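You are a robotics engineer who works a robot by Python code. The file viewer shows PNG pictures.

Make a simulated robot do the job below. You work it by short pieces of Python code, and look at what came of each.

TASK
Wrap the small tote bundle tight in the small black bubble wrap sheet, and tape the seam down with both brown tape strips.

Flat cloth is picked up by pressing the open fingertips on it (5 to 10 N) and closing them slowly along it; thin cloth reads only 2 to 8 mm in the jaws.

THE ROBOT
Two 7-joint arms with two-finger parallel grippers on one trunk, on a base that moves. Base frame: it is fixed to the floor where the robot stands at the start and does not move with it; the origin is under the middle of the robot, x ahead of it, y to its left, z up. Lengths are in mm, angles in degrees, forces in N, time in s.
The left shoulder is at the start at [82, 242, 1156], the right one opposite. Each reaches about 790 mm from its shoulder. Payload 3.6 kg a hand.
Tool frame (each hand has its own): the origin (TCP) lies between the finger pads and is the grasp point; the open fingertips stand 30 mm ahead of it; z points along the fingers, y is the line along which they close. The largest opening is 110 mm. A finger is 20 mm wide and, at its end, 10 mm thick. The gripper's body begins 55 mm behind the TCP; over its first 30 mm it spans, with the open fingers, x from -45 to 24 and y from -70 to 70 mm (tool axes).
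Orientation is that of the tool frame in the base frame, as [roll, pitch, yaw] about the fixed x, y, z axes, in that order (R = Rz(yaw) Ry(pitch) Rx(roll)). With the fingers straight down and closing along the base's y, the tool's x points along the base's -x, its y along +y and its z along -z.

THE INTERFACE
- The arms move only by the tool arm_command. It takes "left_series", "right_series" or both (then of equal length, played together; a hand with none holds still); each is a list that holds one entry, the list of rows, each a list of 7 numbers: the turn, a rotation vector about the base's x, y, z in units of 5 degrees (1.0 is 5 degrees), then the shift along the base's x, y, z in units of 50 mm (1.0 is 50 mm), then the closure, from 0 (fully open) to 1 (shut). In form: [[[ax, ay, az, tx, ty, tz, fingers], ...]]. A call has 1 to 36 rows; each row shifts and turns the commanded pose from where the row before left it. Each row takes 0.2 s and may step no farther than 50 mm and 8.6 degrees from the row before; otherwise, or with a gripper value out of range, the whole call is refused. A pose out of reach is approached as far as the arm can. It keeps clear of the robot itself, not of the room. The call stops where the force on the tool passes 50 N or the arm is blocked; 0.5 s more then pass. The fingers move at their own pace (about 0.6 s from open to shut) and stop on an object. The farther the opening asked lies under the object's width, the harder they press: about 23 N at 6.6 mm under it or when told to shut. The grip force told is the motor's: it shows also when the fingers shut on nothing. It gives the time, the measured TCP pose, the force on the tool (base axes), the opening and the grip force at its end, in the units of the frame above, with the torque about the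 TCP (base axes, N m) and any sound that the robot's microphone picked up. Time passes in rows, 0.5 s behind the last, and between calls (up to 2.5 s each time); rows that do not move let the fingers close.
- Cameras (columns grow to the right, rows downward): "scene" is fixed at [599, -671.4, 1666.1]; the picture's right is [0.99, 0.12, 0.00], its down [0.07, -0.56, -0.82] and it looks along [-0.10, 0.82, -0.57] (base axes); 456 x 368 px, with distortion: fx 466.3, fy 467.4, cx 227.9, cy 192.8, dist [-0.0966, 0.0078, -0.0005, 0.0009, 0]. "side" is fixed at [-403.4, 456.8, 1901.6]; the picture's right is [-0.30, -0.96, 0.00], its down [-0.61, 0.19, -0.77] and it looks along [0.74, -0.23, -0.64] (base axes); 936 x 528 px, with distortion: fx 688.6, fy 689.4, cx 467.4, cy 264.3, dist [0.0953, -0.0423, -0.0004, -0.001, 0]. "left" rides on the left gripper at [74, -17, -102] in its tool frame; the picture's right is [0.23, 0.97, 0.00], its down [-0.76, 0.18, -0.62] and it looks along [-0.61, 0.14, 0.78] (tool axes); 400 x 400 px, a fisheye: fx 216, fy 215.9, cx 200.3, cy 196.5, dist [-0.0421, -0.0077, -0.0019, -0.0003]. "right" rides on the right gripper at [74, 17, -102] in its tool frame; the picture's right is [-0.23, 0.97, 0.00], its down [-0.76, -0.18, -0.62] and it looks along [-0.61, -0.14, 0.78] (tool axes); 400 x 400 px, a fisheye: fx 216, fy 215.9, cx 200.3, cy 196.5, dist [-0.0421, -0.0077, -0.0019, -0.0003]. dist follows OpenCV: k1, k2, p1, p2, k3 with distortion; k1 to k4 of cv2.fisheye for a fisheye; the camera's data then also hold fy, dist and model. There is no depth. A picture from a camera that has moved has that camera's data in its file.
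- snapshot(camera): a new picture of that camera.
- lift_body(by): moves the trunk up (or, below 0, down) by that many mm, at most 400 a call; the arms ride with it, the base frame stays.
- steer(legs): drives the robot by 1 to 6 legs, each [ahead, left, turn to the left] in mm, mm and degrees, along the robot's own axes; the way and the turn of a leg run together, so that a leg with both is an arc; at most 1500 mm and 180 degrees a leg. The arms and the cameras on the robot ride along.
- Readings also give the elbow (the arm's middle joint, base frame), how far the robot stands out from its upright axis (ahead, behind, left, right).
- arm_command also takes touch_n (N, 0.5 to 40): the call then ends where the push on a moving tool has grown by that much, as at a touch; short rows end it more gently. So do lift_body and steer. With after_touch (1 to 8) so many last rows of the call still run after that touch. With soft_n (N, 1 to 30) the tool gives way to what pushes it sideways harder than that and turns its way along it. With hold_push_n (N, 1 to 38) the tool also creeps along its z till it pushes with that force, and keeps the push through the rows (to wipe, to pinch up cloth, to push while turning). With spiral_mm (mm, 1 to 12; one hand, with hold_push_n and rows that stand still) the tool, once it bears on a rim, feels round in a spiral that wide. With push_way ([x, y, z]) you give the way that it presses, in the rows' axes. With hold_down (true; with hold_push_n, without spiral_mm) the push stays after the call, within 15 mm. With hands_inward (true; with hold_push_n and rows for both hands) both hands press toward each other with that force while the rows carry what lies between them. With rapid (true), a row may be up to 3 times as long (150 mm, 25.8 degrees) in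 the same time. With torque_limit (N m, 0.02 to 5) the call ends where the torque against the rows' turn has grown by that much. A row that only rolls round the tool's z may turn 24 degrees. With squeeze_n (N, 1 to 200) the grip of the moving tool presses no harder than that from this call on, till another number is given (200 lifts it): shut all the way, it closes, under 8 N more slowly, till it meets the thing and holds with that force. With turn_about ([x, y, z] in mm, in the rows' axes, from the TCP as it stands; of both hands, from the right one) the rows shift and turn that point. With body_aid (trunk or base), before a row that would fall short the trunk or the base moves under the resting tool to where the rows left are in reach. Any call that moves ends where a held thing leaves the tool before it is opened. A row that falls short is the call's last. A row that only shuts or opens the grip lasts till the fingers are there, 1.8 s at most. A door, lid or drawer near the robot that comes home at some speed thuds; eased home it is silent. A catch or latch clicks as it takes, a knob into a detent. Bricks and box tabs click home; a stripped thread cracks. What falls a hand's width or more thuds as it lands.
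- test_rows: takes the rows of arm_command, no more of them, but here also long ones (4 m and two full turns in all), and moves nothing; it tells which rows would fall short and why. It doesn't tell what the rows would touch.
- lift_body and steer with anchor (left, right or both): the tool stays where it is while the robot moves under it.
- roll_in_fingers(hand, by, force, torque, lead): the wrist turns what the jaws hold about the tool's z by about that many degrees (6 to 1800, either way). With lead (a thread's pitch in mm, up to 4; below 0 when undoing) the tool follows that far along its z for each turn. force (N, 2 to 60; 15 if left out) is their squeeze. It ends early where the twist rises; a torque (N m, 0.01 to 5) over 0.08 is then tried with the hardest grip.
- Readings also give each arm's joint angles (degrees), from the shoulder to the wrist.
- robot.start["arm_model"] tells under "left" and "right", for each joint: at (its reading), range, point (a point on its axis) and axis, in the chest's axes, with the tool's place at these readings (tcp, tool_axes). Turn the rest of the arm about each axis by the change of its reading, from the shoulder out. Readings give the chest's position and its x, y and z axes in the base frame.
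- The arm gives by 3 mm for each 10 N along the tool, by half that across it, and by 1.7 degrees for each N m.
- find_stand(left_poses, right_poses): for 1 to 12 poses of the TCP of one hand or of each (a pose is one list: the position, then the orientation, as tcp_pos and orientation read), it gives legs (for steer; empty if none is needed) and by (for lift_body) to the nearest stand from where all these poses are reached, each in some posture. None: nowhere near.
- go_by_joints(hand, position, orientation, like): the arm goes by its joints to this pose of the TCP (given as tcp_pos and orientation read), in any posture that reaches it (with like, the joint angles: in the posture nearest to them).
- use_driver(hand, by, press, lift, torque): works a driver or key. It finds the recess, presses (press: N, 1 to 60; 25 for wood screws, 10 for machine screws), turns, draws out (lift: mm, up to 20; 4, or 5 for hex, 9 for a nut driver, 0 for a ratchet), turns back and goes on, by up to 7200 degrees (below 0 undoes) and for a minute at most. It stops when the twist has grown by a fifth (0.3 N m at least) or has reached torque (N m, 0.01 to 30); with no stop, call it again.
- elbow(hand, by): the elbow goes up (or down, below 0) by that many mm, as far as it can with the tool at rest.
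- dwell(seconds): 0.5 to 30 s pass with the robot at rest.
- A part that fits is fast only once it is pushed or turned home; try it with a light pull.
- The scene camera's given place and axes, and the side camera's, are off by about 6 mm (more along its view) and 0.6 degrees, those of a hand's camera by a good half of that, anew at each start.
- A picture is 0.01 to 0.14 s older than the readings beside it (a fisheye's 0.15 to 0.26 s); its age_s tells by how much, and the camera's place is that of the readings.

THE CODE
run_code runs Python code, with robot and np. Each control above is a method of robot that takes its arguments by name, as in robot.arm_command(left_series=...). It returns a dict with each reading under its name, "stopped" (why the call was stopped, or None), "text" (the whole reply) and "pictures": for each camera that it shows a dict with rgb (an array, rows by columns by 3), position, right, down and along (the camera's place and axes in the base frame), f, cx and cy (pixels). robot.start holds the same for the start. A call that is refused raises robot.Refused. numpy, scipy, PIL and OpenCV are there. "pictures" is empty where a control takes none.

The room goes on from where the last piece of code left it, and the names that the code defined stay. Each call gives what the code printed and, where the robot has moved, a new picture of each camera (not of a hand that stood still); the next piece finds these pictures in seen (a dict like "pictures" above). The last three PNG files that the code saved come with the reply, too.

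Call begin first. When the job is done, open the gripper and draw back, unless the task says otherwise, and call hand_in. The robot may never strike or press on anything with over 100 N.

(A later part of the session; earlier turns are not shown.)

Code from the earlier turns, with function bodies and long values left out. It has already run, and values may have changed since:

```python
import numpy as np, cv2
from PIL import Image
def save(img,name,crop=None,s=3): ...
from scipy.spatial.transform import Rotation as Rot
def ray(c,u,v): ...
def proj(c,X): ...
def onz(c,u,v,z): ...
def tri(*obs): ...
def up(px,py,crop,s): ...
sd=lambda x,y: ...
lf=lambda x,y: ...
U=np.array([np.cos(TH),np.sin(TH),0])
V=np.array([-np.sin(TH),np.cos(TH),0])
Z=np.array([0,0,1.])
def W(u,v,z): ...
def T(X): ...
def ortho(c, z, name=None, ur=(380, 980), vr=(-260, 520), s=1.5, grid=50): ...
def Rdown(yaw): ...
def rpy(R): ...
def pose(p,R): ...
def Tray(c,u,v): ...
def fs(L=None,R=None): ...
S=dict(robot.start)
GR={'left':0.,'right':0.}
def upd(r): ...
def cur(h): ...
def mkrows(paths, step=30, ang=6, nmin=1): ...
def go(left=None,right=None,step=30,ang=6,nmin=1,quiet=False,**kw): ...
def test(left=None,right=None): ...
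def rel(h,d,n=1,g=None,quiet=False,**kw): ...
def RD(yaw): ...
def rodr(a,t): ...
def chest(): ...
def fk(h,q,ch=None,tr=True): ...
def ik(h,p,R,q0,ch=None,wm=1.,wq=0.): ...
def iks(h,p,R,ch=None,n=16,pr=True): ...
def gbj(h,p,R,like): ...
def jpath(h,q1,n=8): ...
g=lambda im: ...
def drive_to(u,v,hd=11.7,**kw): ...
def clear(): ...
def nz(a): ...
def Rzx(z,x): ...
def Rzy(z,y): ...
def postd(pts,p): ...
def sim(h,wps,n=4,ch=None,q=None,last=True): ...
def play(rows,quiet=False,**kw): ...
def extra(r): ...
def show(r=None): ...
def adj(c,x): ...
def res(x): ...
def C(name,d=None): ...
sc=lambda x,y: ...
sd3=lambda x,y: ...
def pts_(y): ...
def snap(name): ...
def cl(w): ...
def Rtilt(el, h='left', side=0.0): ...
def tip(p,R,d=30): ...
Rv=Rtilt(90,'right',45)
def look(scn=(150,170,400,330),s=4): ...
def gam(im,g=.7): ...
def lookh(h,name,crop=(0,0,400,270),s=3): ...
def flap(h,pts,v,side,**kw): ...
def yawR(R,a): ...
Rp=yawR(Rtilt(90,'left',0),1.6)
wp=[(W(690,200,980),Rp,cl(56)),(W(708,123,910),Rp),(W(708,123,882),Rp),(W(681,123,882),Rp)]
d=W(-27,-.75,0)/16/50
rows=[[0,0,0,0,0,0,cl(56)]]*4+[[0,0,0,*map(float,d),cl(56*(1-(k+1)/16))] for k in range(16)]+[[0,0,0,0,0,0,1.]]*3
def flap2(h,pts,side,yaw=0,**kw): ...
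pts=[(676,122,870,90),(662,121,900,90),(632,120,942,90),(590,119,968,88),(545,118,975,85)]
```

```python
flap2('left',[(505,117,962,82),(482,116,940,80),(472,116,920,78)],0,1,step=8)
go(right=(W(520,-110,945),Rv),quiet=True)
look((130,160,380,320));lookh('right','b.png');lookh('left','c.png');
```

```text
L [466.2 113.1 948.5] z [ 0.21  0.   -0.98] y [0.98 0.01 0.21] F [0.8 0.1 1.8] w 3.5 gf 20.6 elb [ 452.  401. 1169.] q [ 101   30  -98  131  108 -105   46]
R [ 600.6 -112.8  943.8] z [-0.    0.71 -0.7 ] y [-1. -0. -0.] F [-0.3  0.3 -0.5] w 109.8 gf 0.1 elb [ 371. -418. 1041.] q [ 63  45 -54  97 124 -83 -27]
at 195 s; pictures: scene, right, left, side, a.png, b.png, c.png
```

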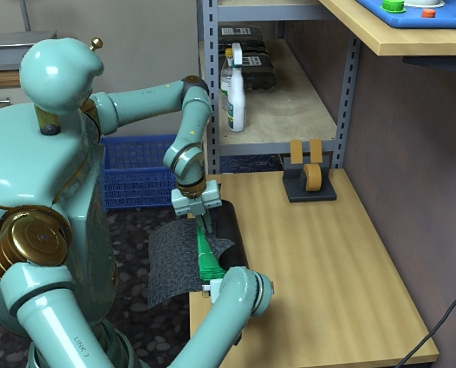

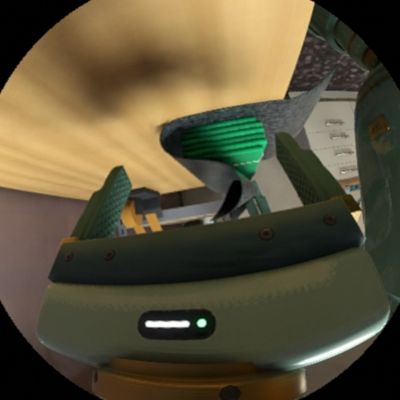

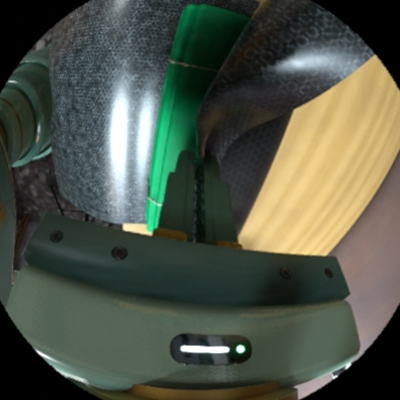

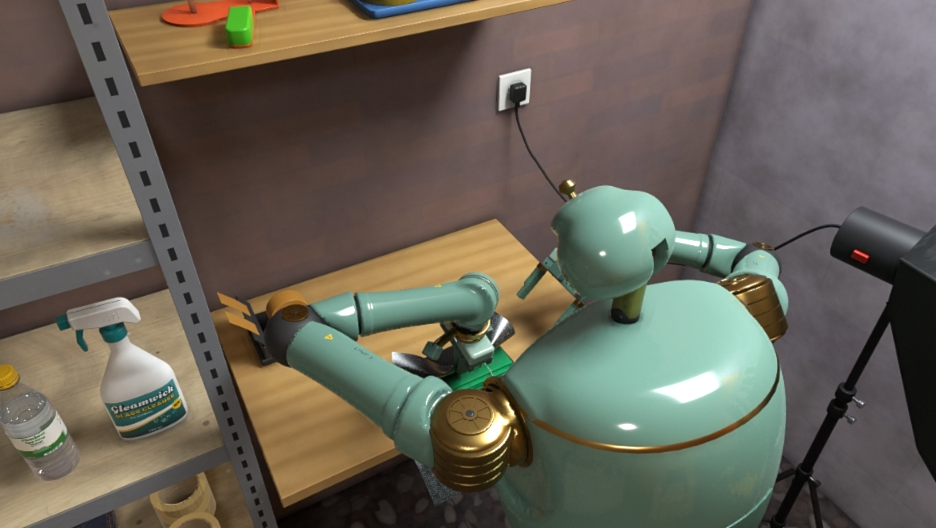

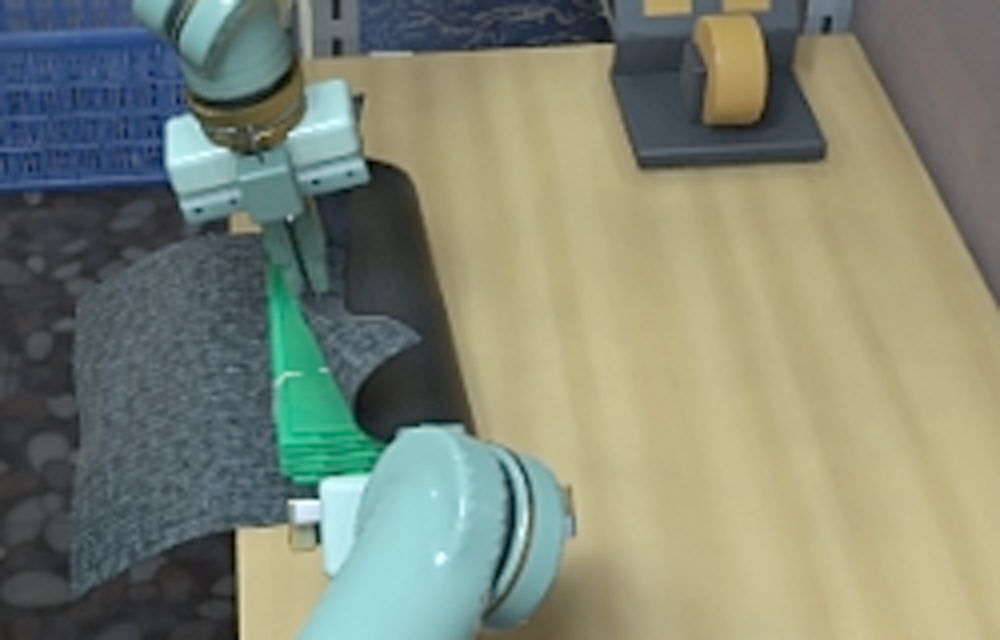

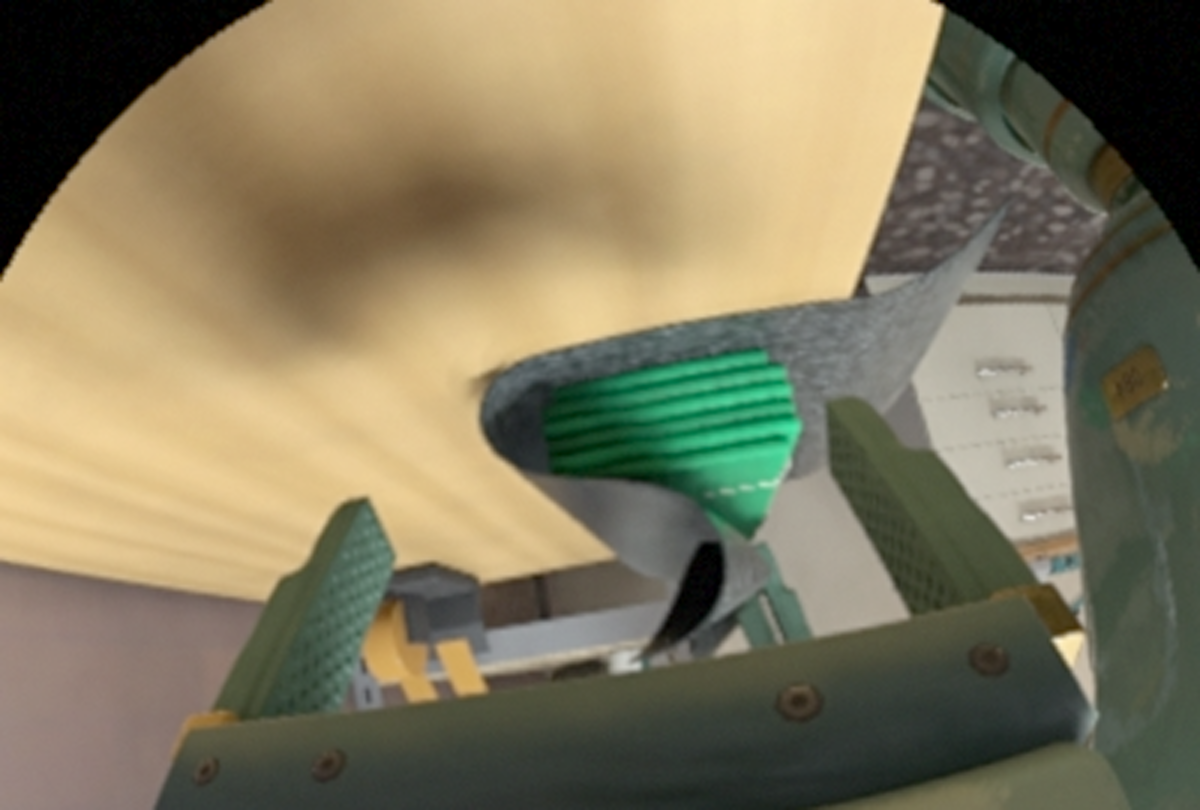

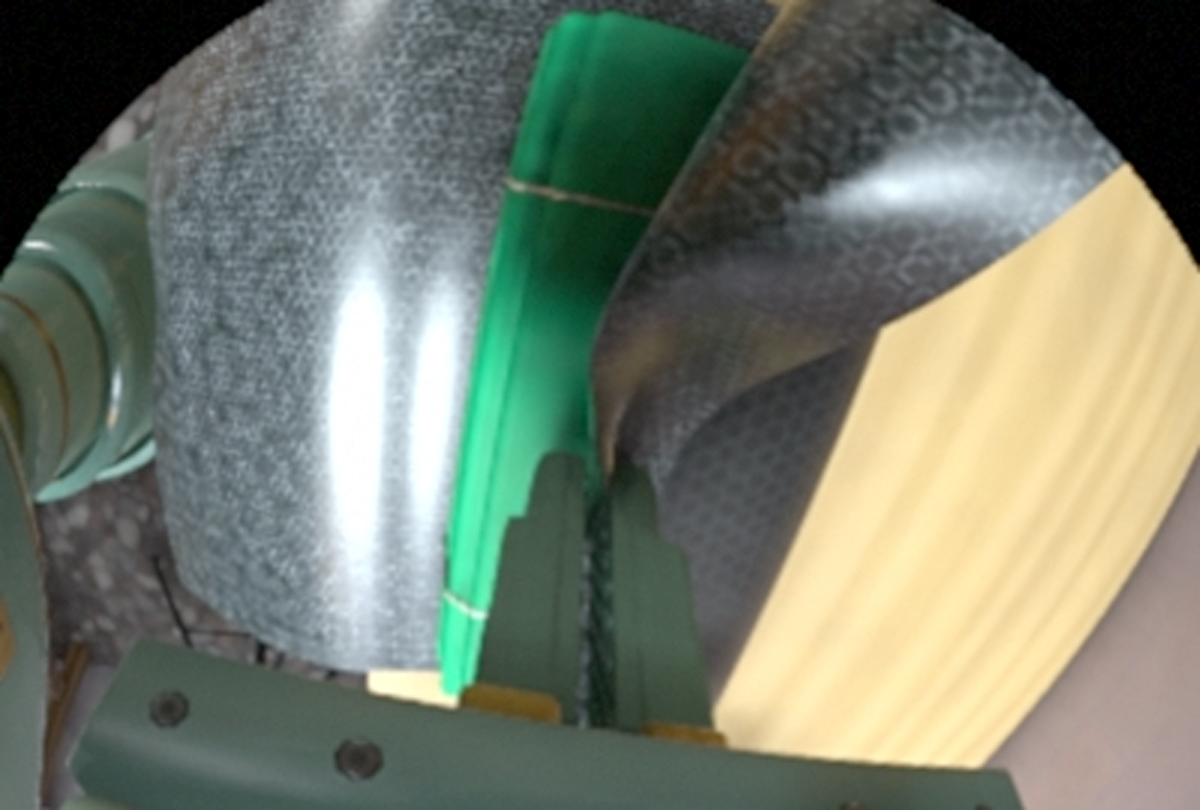

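```python
Rq=Rtilt(105,'right',35)
wpq=[(W(590,-60,985),Rq,cl(6)),(tip((575,60,945),Rq),Rq),(tip((533,78,920),Rq),Rq)]
sim('right',wpq)
go(right=wpq,step=15,quiet=True)
r=rel('right',(0,0,-20),n=10,touch_n=4)
look((130,160,380,320));lookh('right','b.png');lookh('left','c.png');
```

```text
r [590. -60. 985.] err 0.0 margin 29 post 567 elb [ 431. -369. 1073.] wrist [ 630. -169. 1135.] [  77   33  -62   91  135 -101   -1]
r [581.  43. 969.] err 0.0 margin 32 post 464 elb [ 455. -293. 1054.] wrist [ 622.  -66. 1119.] [ 76  19 -63  86 124 -97   5]
r [539.  61. 944.] err 0.0 margin 42 post 442 elb [ 445. -297. 1034.] wrist [ 580.  -48. 1094.] [ 72  19 -66  95 117 -91   9]
>> stopped in row 7 (right hand): the force on the tool changed by as much as was asked; the commanded pose now lies on the row's line, as far along as the tool got
L [465.8 113.2 948.9] z [ 0.21  0.   -0.98] y [0.98 0.01 0.21] F [-0.7 -0.6  0.4] w 3.5 gf 20.6 elb [ 452.  401. 1169.] q [ 101   30  -98  132  107 -105   46]
R [539.1  61.2 934.8] z [-0.22  0.57 -0.79] y [-0.96  0.    0.26] F [-0.2  1.   1.3] w 5.0 gf 0.1 elb [ 449. -299. 1048.] q [ 74  20 -71  94 118 -87   6]
at 201 s; pictures: scene, right, side, a.png, b.png, c.png
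```

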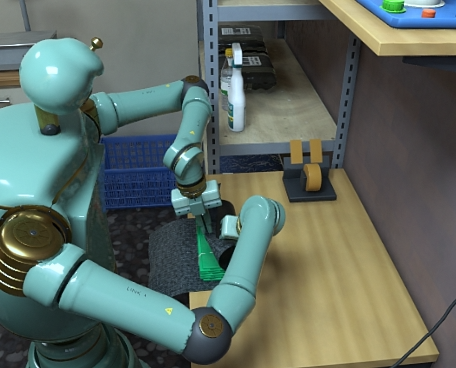

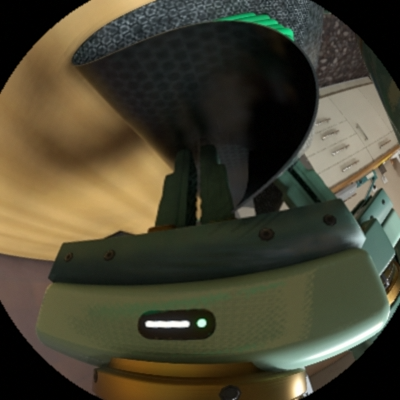

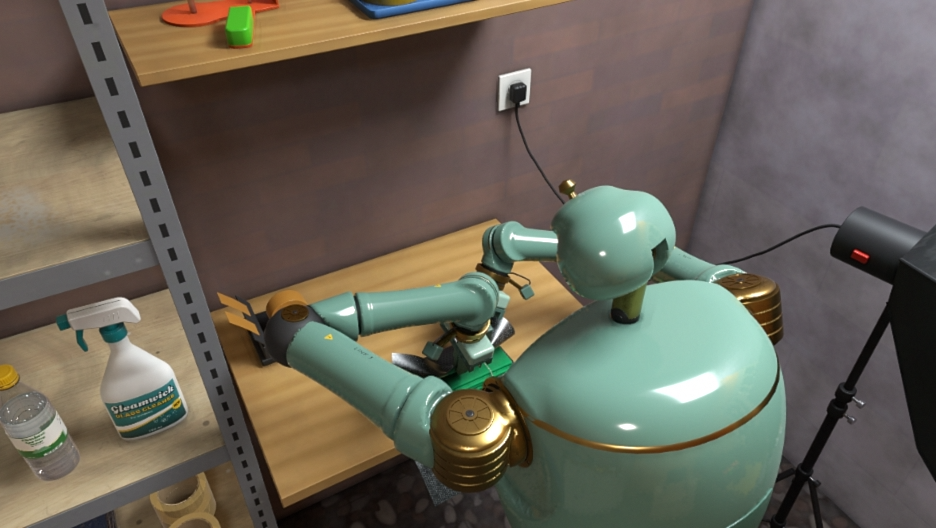

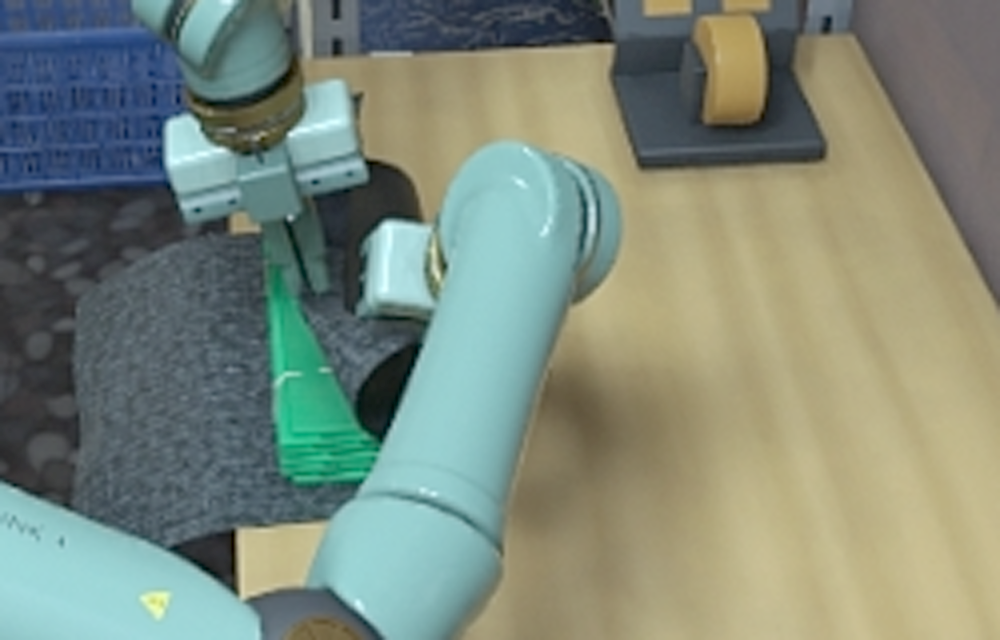

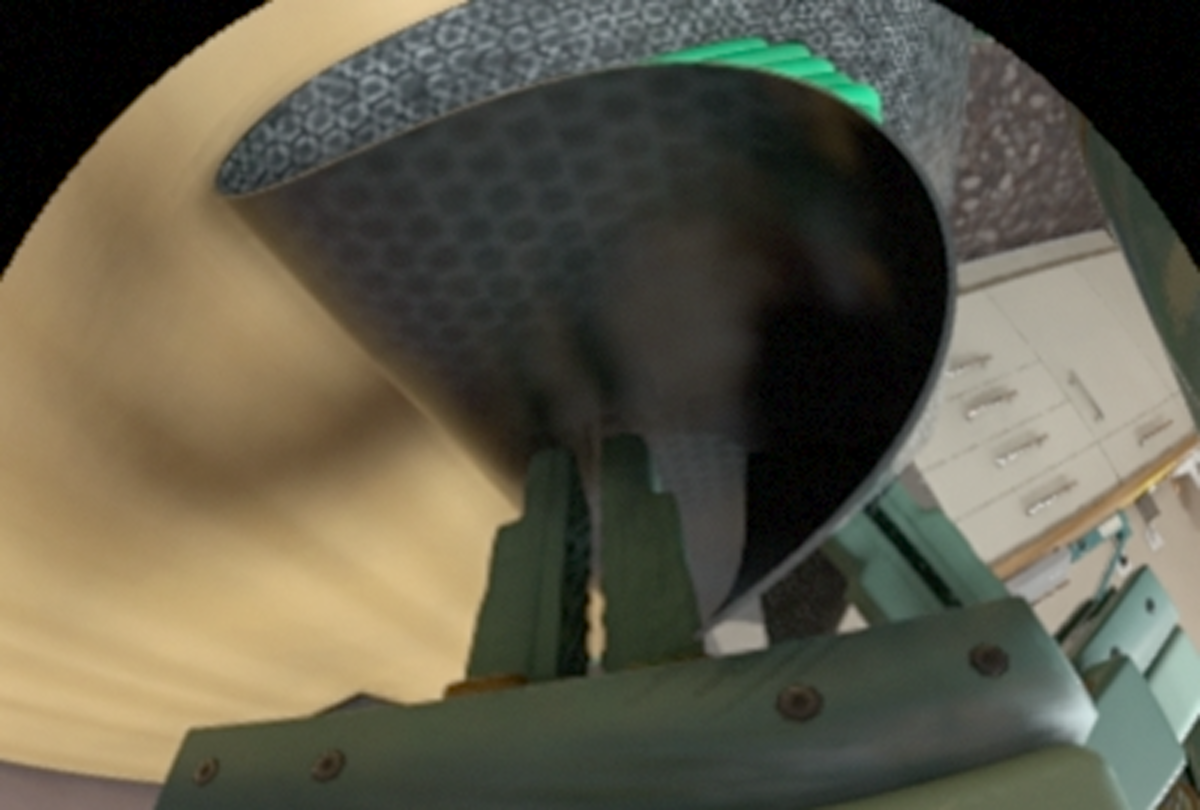

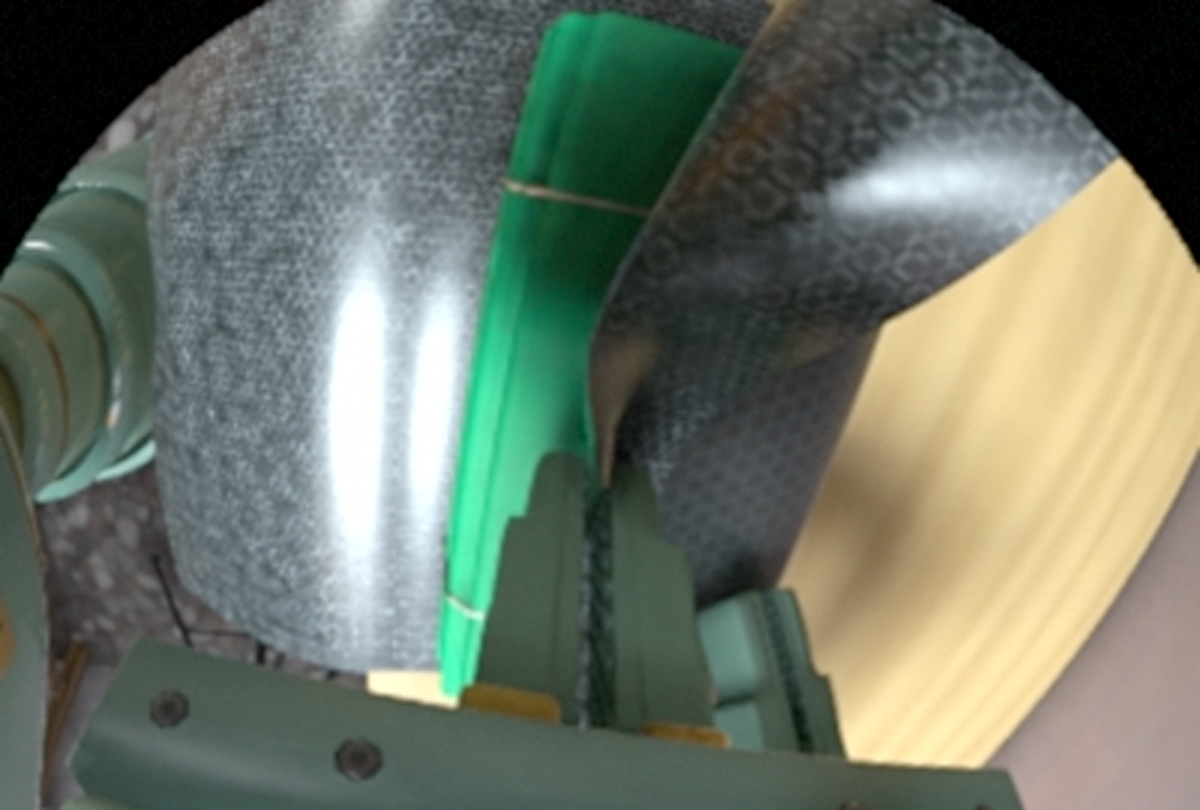

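```python
rel('right',(0,0,-1.2),n=2,quiet=True)
play({'left':[[0,0,0,0,0,0,cl(w)] for w in(10,20,35,50,50)]},quiet=True)
go(left=[(W(455,125,1000),None),(W(470,270,1000),Rtilt(90,'left',20))],step=12)
upd(robot.dwell(seconds=1));show()
look((130,160,380,320));lookh('right','b.png');lookh('left','c.png');
```

```text
L [471.7 270.9 999.5] z [ 0.   -0.34 -0.94] y [1. 0. 0.] F [0.2 0.2 0.1] w 50.3 gf 0.0 elb [ 283.  555. 1156.] q [ 94  73 -81 129 130 -92  -8]
R [539.5  61.4 934.4] z [-0.22  0.57 -0.8 ] y [-0.96  0.    0.26] F [ 0.4 -0.9  4.7] w 5.0 gf 0.1 elb [ 446. -300. 1044.] q [ 74  20 -71  94 118 -86   6]
L [471.7 271.  999.6] z [ 0.   -0.34 -0.94] y [1. 0. 0.] F [ 0.1 -0.5  1.4] w 50.3 gf 0.1 elb [ 283.  555. 1156.] q [ 94  73 -81 129 130 -92  -8]
R [539.4  61.4 934.5] z [-0.22  0.57 -0.8 ] y [-0.96  0.    0.26] F [-0.3  0.2  3.1] w 5.0 gf 0.2 elb [ 446. -300. 1044.] q [ 74  20 -71  94 118 -86   6]
at 219 s; pictures: scene, left, side, a.png, b.png, c.png
```

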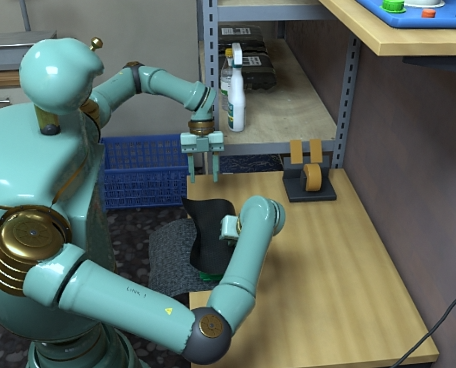

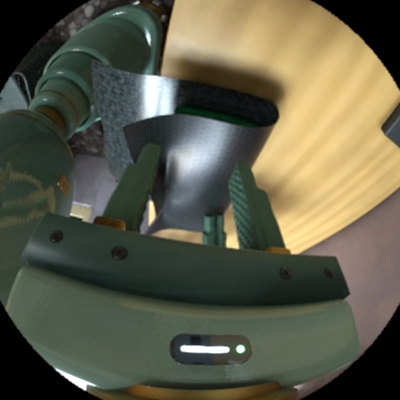

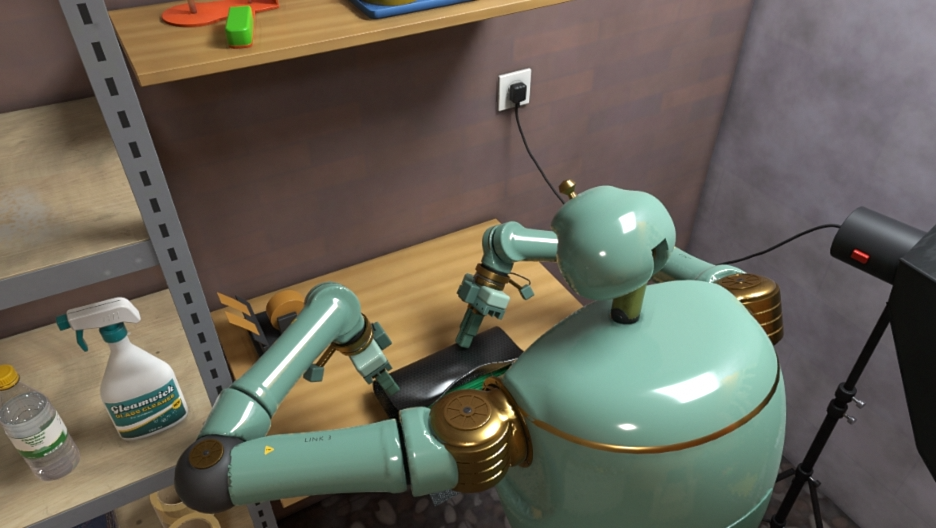

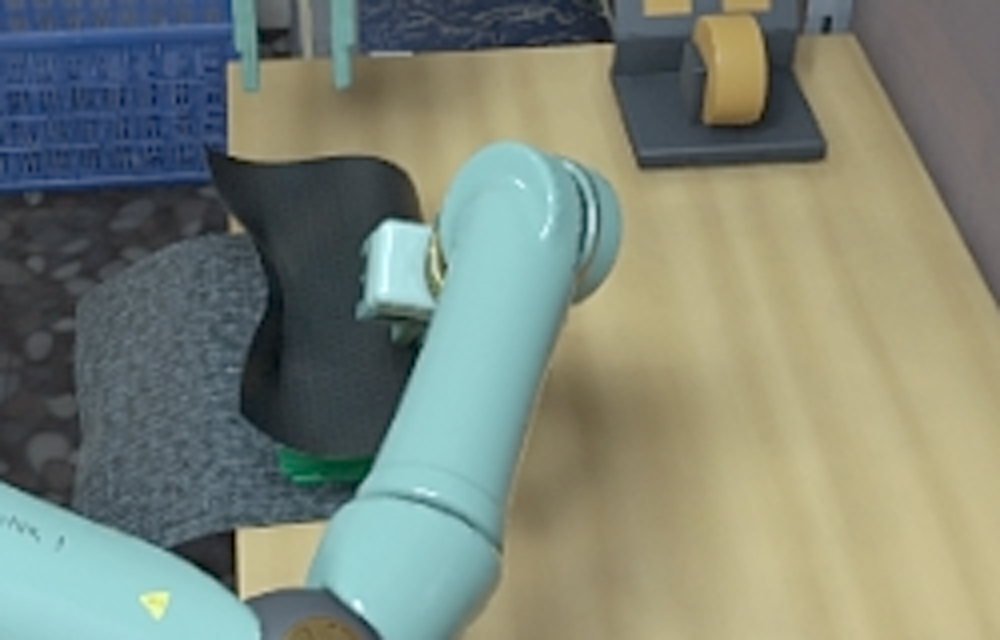

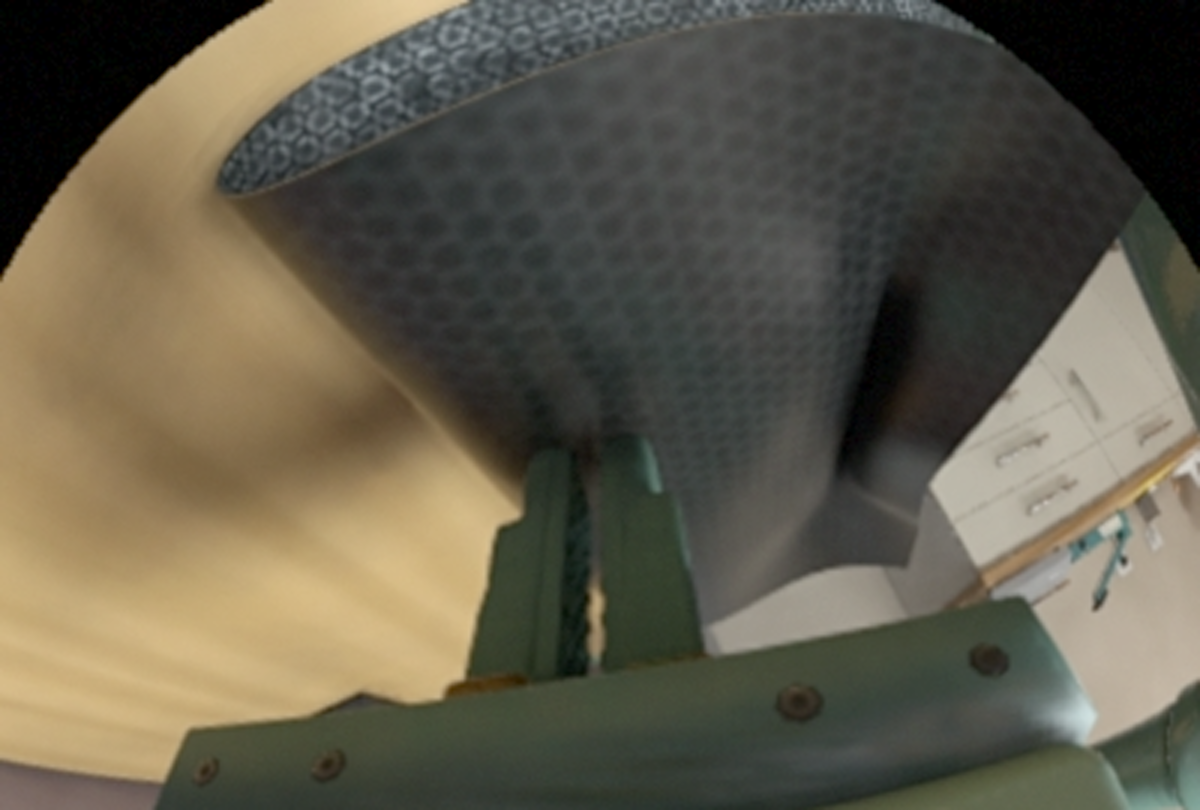

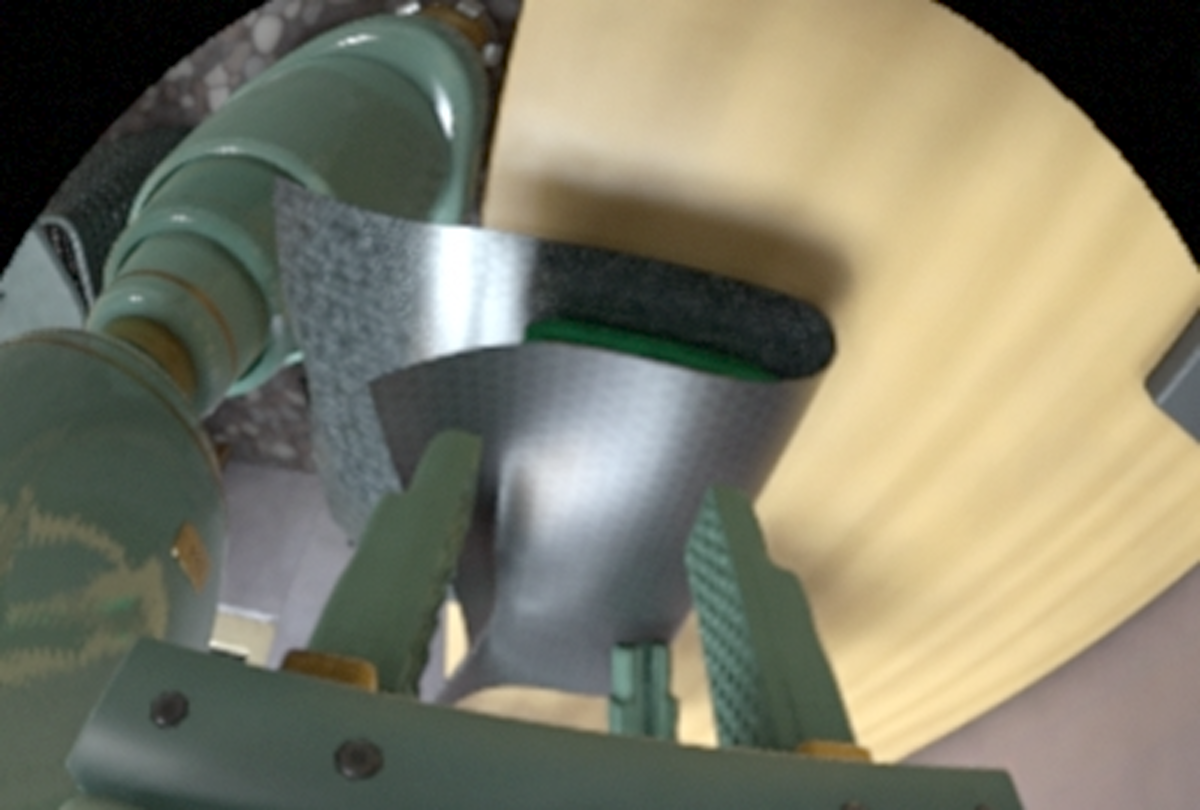

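```python
def onv(c,px,v):
    o,d=Tray(c,*px);return (o+d*(v-o[1])/d[1]).round(1)
def sect(c,v,name=None,ur=(300,640),zr=(800,1000),s=3,grid=20):
    us=np.arange(ur[0],ur[1],1/s);zs=np.arange(zr[1],zr[0],-1/s);uu,zz=np.meshgrid(us,zs)
    X=uu.reshape(-1,1)*U+v*V+zz.reshape(-1,1)*Z
    p=proj(c,X).astype(np.float32).reshape(*uu.shape,2)
    im=gam(cv2.remap(np.ascontiguousarray(c['rgb']),p[...,0],p[...,1],cv2.INTER_CUBIC));ov=im.copy()
    for u in range(int(np.ceil(ur[0]/grid))*grid,int(ur[1]),grid):
        x=int(round((u-ur[0])*s));cv2.line(ov,(x,0),(x,im.shape[0]),(255,255,255),1)
        for I in(im,ov): cv2.putText(I,str(u),(x+2,12),0,.42,(255,255,0),1)
    for z in range(int(np.ceil(zr[0]/grid))*grid,int(zr[1]),grid):
        y=int(round((zr[1]-z)*s));cv2.line(ov,(0,y),(im.shape[1],y),(255,255,255),1)
        for I in(im,ov): cv2.putText(I,str(z),(2,y-2),0,.42,(255,255,0),1)
    im=cv2.addWeighted(im,.78,ov,.22,0)
    if name: Image.fromarray(im).save(name)
    return im
Rs=Rtilt(80,'left',50)
w=[(W(460,315,950),Rs,0)];sim('left',w)
go(left=w,step=15);clear()
c=snap('left');sect(c,256,'a.png');sect(c,116,'b.png')
sect(snap('scene'),116,'c.png');
```

```text
l [460. 315. 950.] err 0.0 margin 15 post 61 elb [ 189.  577. 1160.] wrist [ 439.  461. 1070.] [ 65  91 -76 121 148 -57 -76]
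L [460.5 314.1 950.3] z [ 0.11 -0.77 -0.63] y [ 0.98 -0.01  0.18] F [ 0.2  0.1 -0.5] w 109.9 gf 0.1 elb [ 190.  577. 1158.] q [ 75  91 -85 121 148 -58 -76]
R [539.4  61.4 934.4] z [-0.22  0.57 -0.8 ] y [-0.96  0.    0.26] F [-0.1 -0.4  3.7] w 5.0 gf 0.1 elb [ 446. -300. 1044.] q [ 74  20 -71  94 118 -86   6]
 post dist (axis) 62.0
 right min v -302.0
at 220 s; pictures: scene, left, side, a.png, b.png, c.png
```

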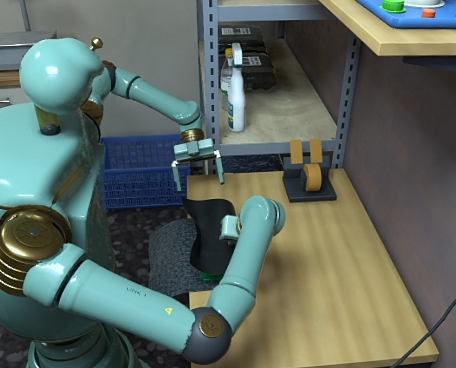

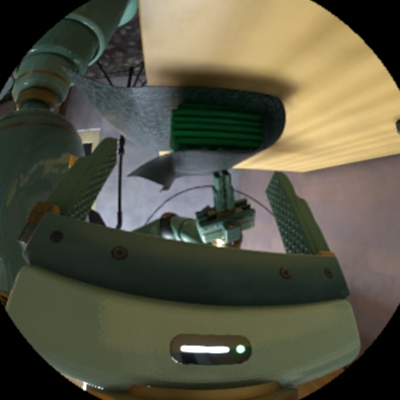

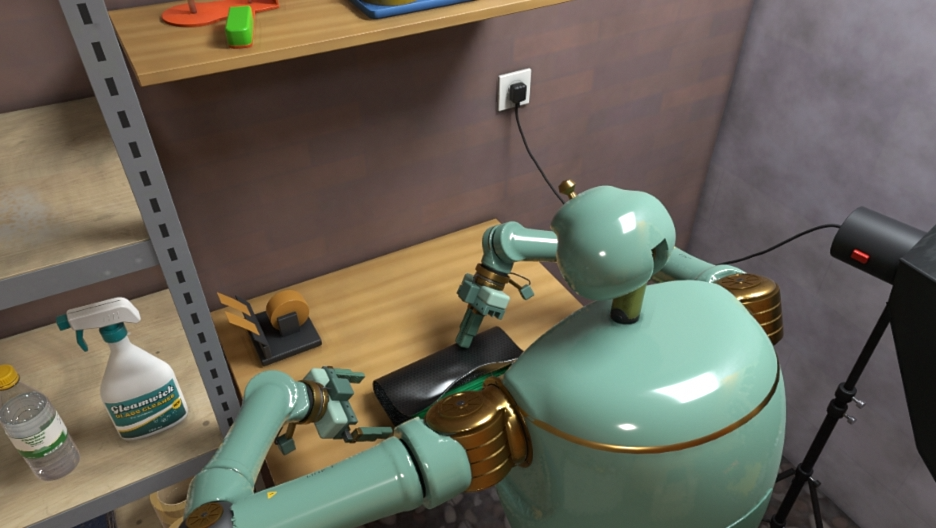

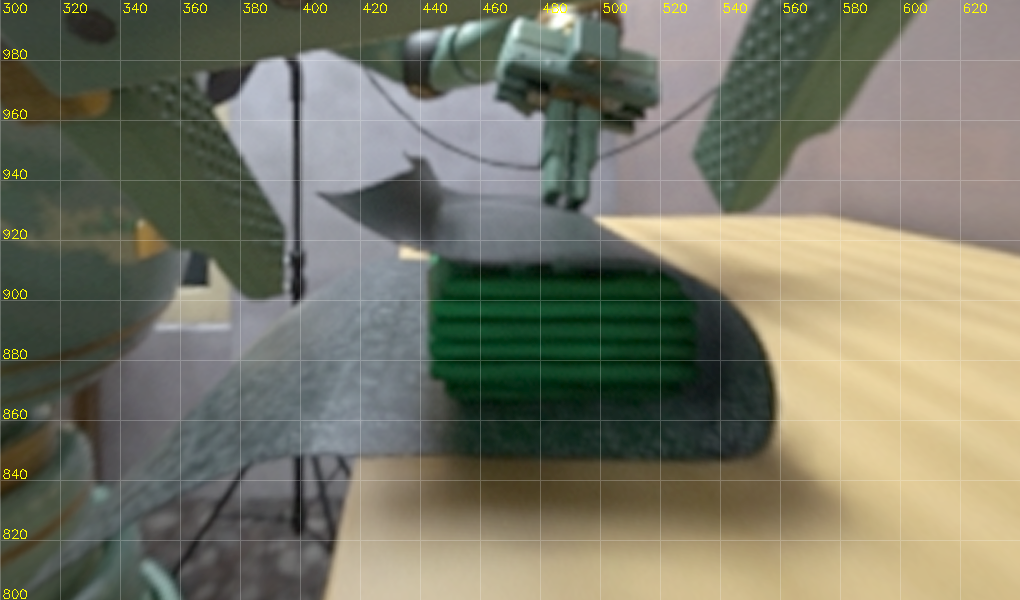

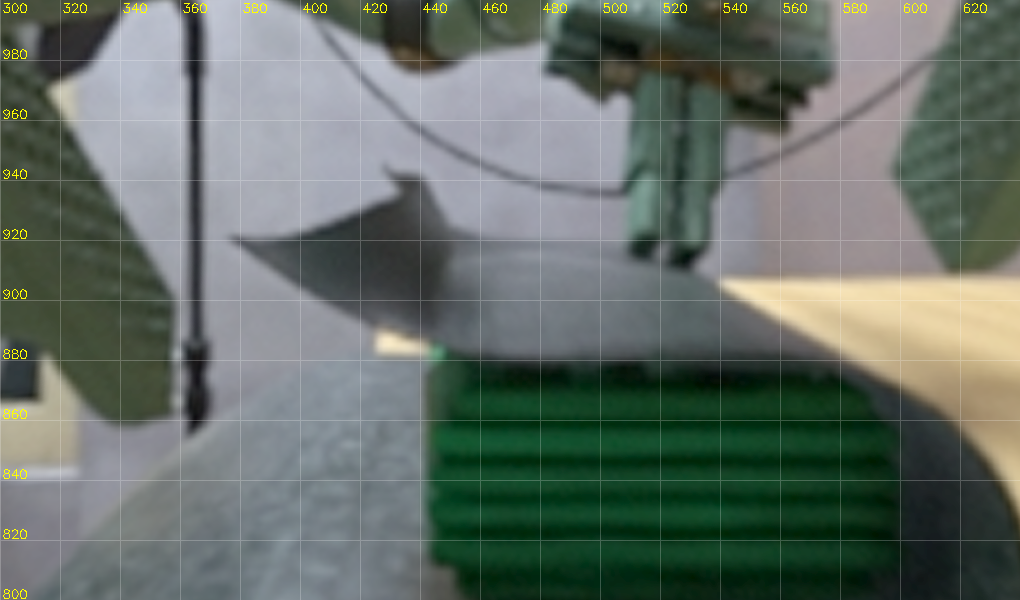

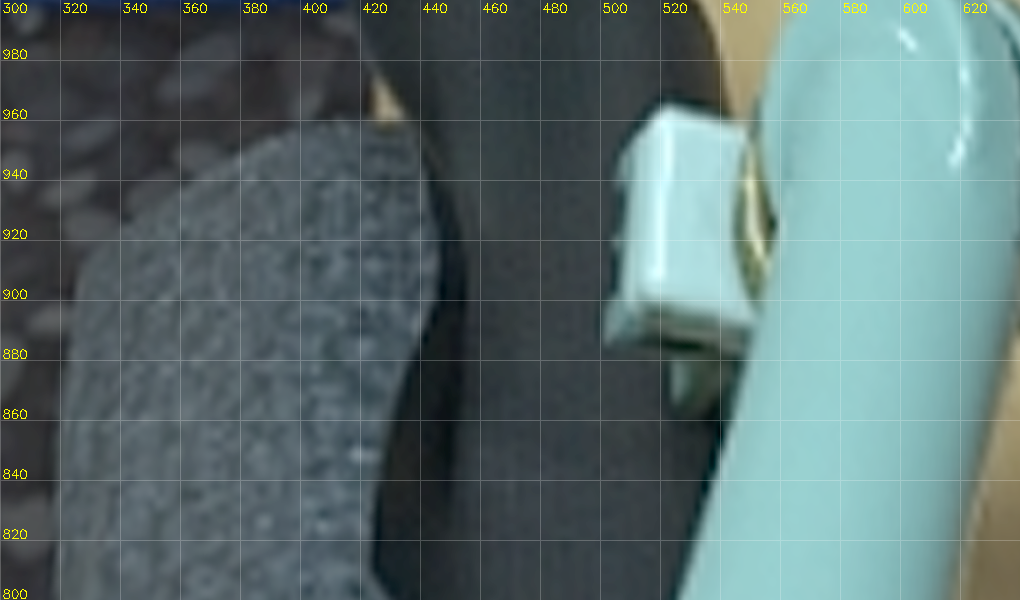

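```python
def postmin(wps,n=4):
    q=np.array(S['left_joint angles'],float);p0,R0,_=fk('left',q);D=999;E=0
    for w in wps:
        p1=p0 if w[0] is None else np.array(w[0]);R1=R0 if w[1] is None else w[1];rv=Rot.from_matrix(R1@R0.T).as_rotvec()
        for t in np.linspace(0,1,n+1)[1:]:
            q,e,m=ik('left',p0+(p1-p0)*t,Rot.from_rotvec(rv*t).as_matrix()@R0,q,None,wm=1,wq=.02)
            p,_,pts=fk('left',q);D=min(D,postd(pts,p));E=max(E,e)
        p0,R0=p1,R1
    return D,E
_go=go
def go(left=None,right=None,guard=72,**kw):
    if left is not None and guard:
        D,E=postmin(left if isinstance(left,list) else [left])
        if D<guard or E>6: raise Exception(f'guard: post {D:.0f} ikerr {E:.1f}')
    return _go(left=left,right=right,**kw)
Rg2=Rtilt(85,'left',20)
w=[(W(455,230,1000),Rtilt(85,'left',30),cl(40)),(tip((443,118,965),Rg2),Rg2),(tip((446,118,920),Rg2),Rg2)]
sim('left',w);test(left=w);
```

```text
l [ 455.  230. 1000.] err 0.0 margin 8 post 88 elb [ 272.  559. 1139.] wrist [ 441.  325. 1164.] [ 80  75 -69 136 122 -79 -11]
l [440. 128. 993.] err 0.0 margin 4 post 90 elb [ 396.  480. 1139.] wrist [ 425.  193. 1171.] [ 92  48 -80 139 112 -91  26]
l [444. 128. 948.] err 0.0 margin 5 post 91 elb [ 390.  480. 1106.] wrist [ 428.  193. 1126.] [ 84  48 -82 138 102 -89  24]
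every row is in reach
at 220 s; pictures: scene, side
```

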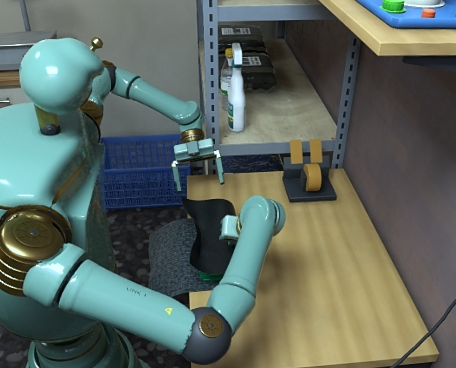

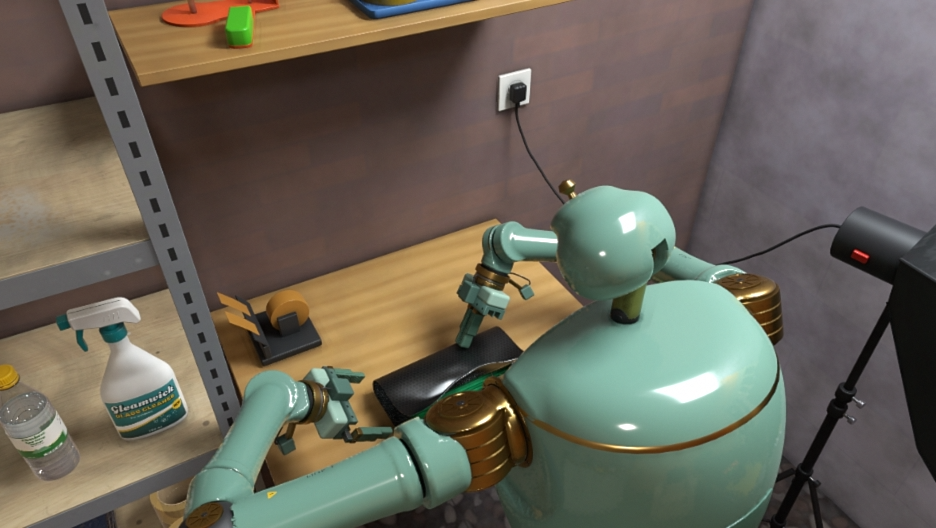

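```python
go(left=w[:2],step=15,guard=60,quiet=True)
go(left=w[2],step=8,quiet=True)
lookh('left','c.png')
play({'left':[[0,0,0,0,0,0,cl(x)] for x in(30,20,12,6,0,0,0)]})
if S['left_grip_width']>1.2:
    d=[float(x) for x in W(0,-80,0)/16/50]
    play({'left':[[0,0,0,*d,1.]]*16,'right':[[0,0,0,*d,GR['right']]]*16})
look((130,190,380,350));
```

```text
L [445.  129.6 948.8] z [ 0.08 -0.34 -0.94] y [1.   0.   0.09] F [ 1.1 -0.5  0.1] w 2.2 gf 22.9 elb [ 393.  482. 1126.] q [ 90  49 -89 138 101 -84  23]
R [539.4  61.4 934.4] z [-0.22  0.57 -0.8 ] y [-0.96  0.    0.26] F [ 0.7 -0.2  3.9] w 5.0 gf 0.1 elb [ 447. -300. 1046.] q [ 75  21 -71  94 118 -86   6]
L [445.5  49.4 946.9] z [ 0.08 -0.34 -0.94] y [1.   0.01 0.09] F [-0.1  0.1  0.2] w 2.2 gf 23.2 elb [ 446.  400. 1126.] q [ 92  31 -91 131  98 -86  35]
R [537.9 -18.8 932.5] z [-0.22  0.57 -0.79] y [-0.96 -0.    0.26] F [0.2 0.6 0. ] w 5.1 gf 0.0 elb [ 422. -368. 1048.] q [ 72  33 -69 101 123 -88   1]
at 231 s; pictures: scene, right, left, side, c.png, a.png
```

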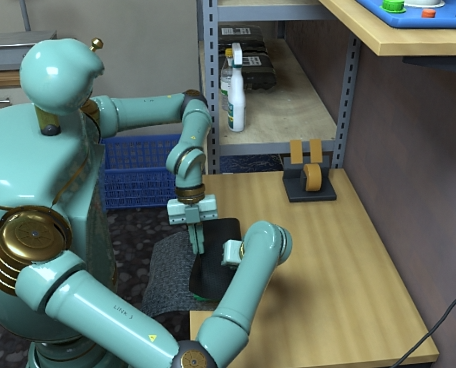

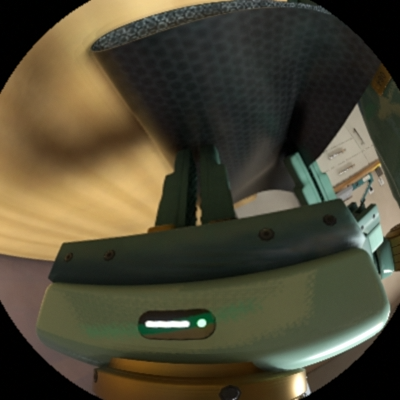

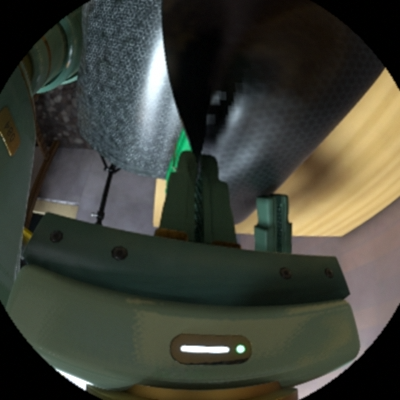

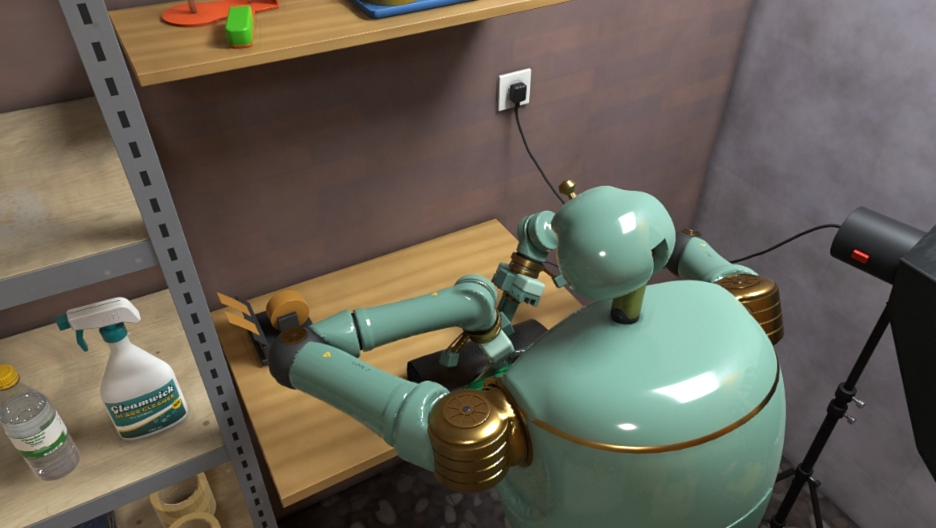

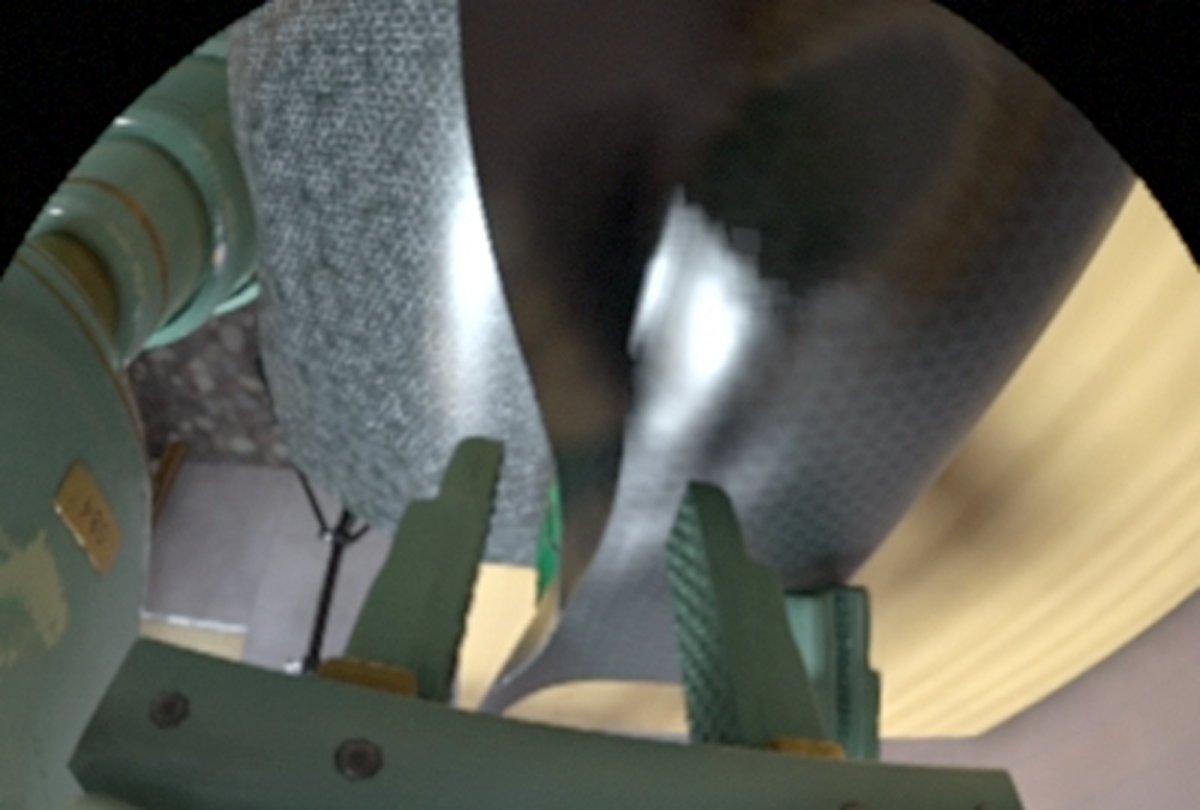

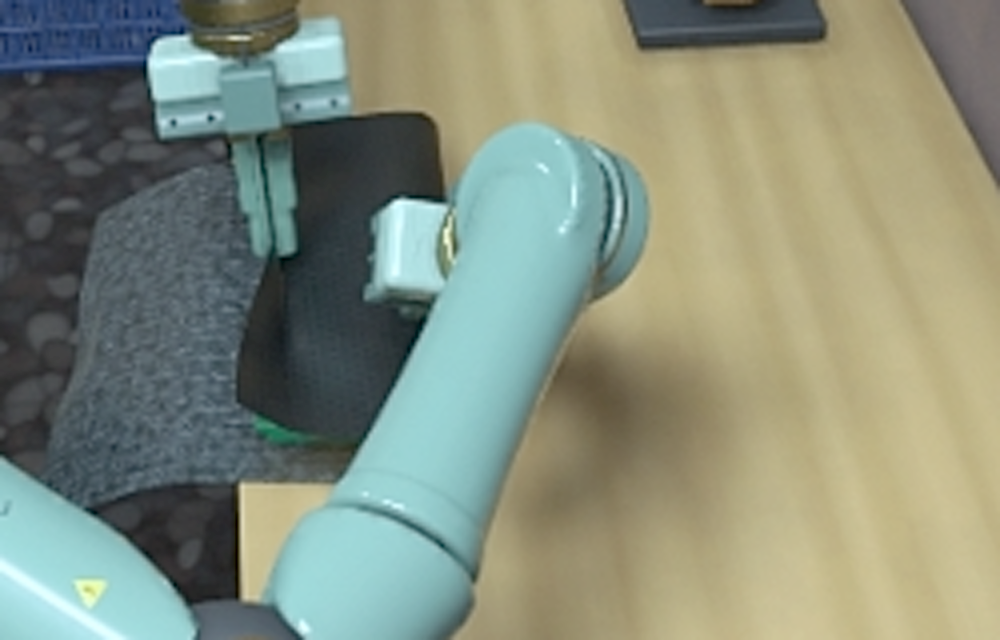

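```python
go(right=[(W(560,-40,975),None),(W(560,-150,1000),Rtilt(90,'right',20),0)],step=15,quiet=True)
flap2('left',[(470,38,965,85),(520,32,1005,85)],20,-3,step=10)
c=snap('scene');ortho(c,852,'a.png',ur=(300,700),vr=(-180,260),s=2,grid=20)
c=snap('right');ortho(c,899,'b.png',ur=(380,640),vr=(-140,200),s=3,grid=20);
```

```text
L [ 517.    42.3 1035.2] z [ 0.06 -0.35 -0.93] y [ 1.   -0.06  0.08] F [ 0.2  0.7 -0.6] w 2.2 gf 23.2 elb [ 454.  389. 1177.] q [102  29 -83 114 120 -90  18]
R [ 560.9 -148.5  998.4] z [ 0.    0.34 -0.94] y [-1.  0. -0.] F [ 0.4  0.3 -0.2] w 109.8 gf 0.0 elb [ 387. -439. 1118.] q [  85   50  -68  111  127 -103    2]
at 237 s; pictures: scene, right, left, side, a.png, b.png
```

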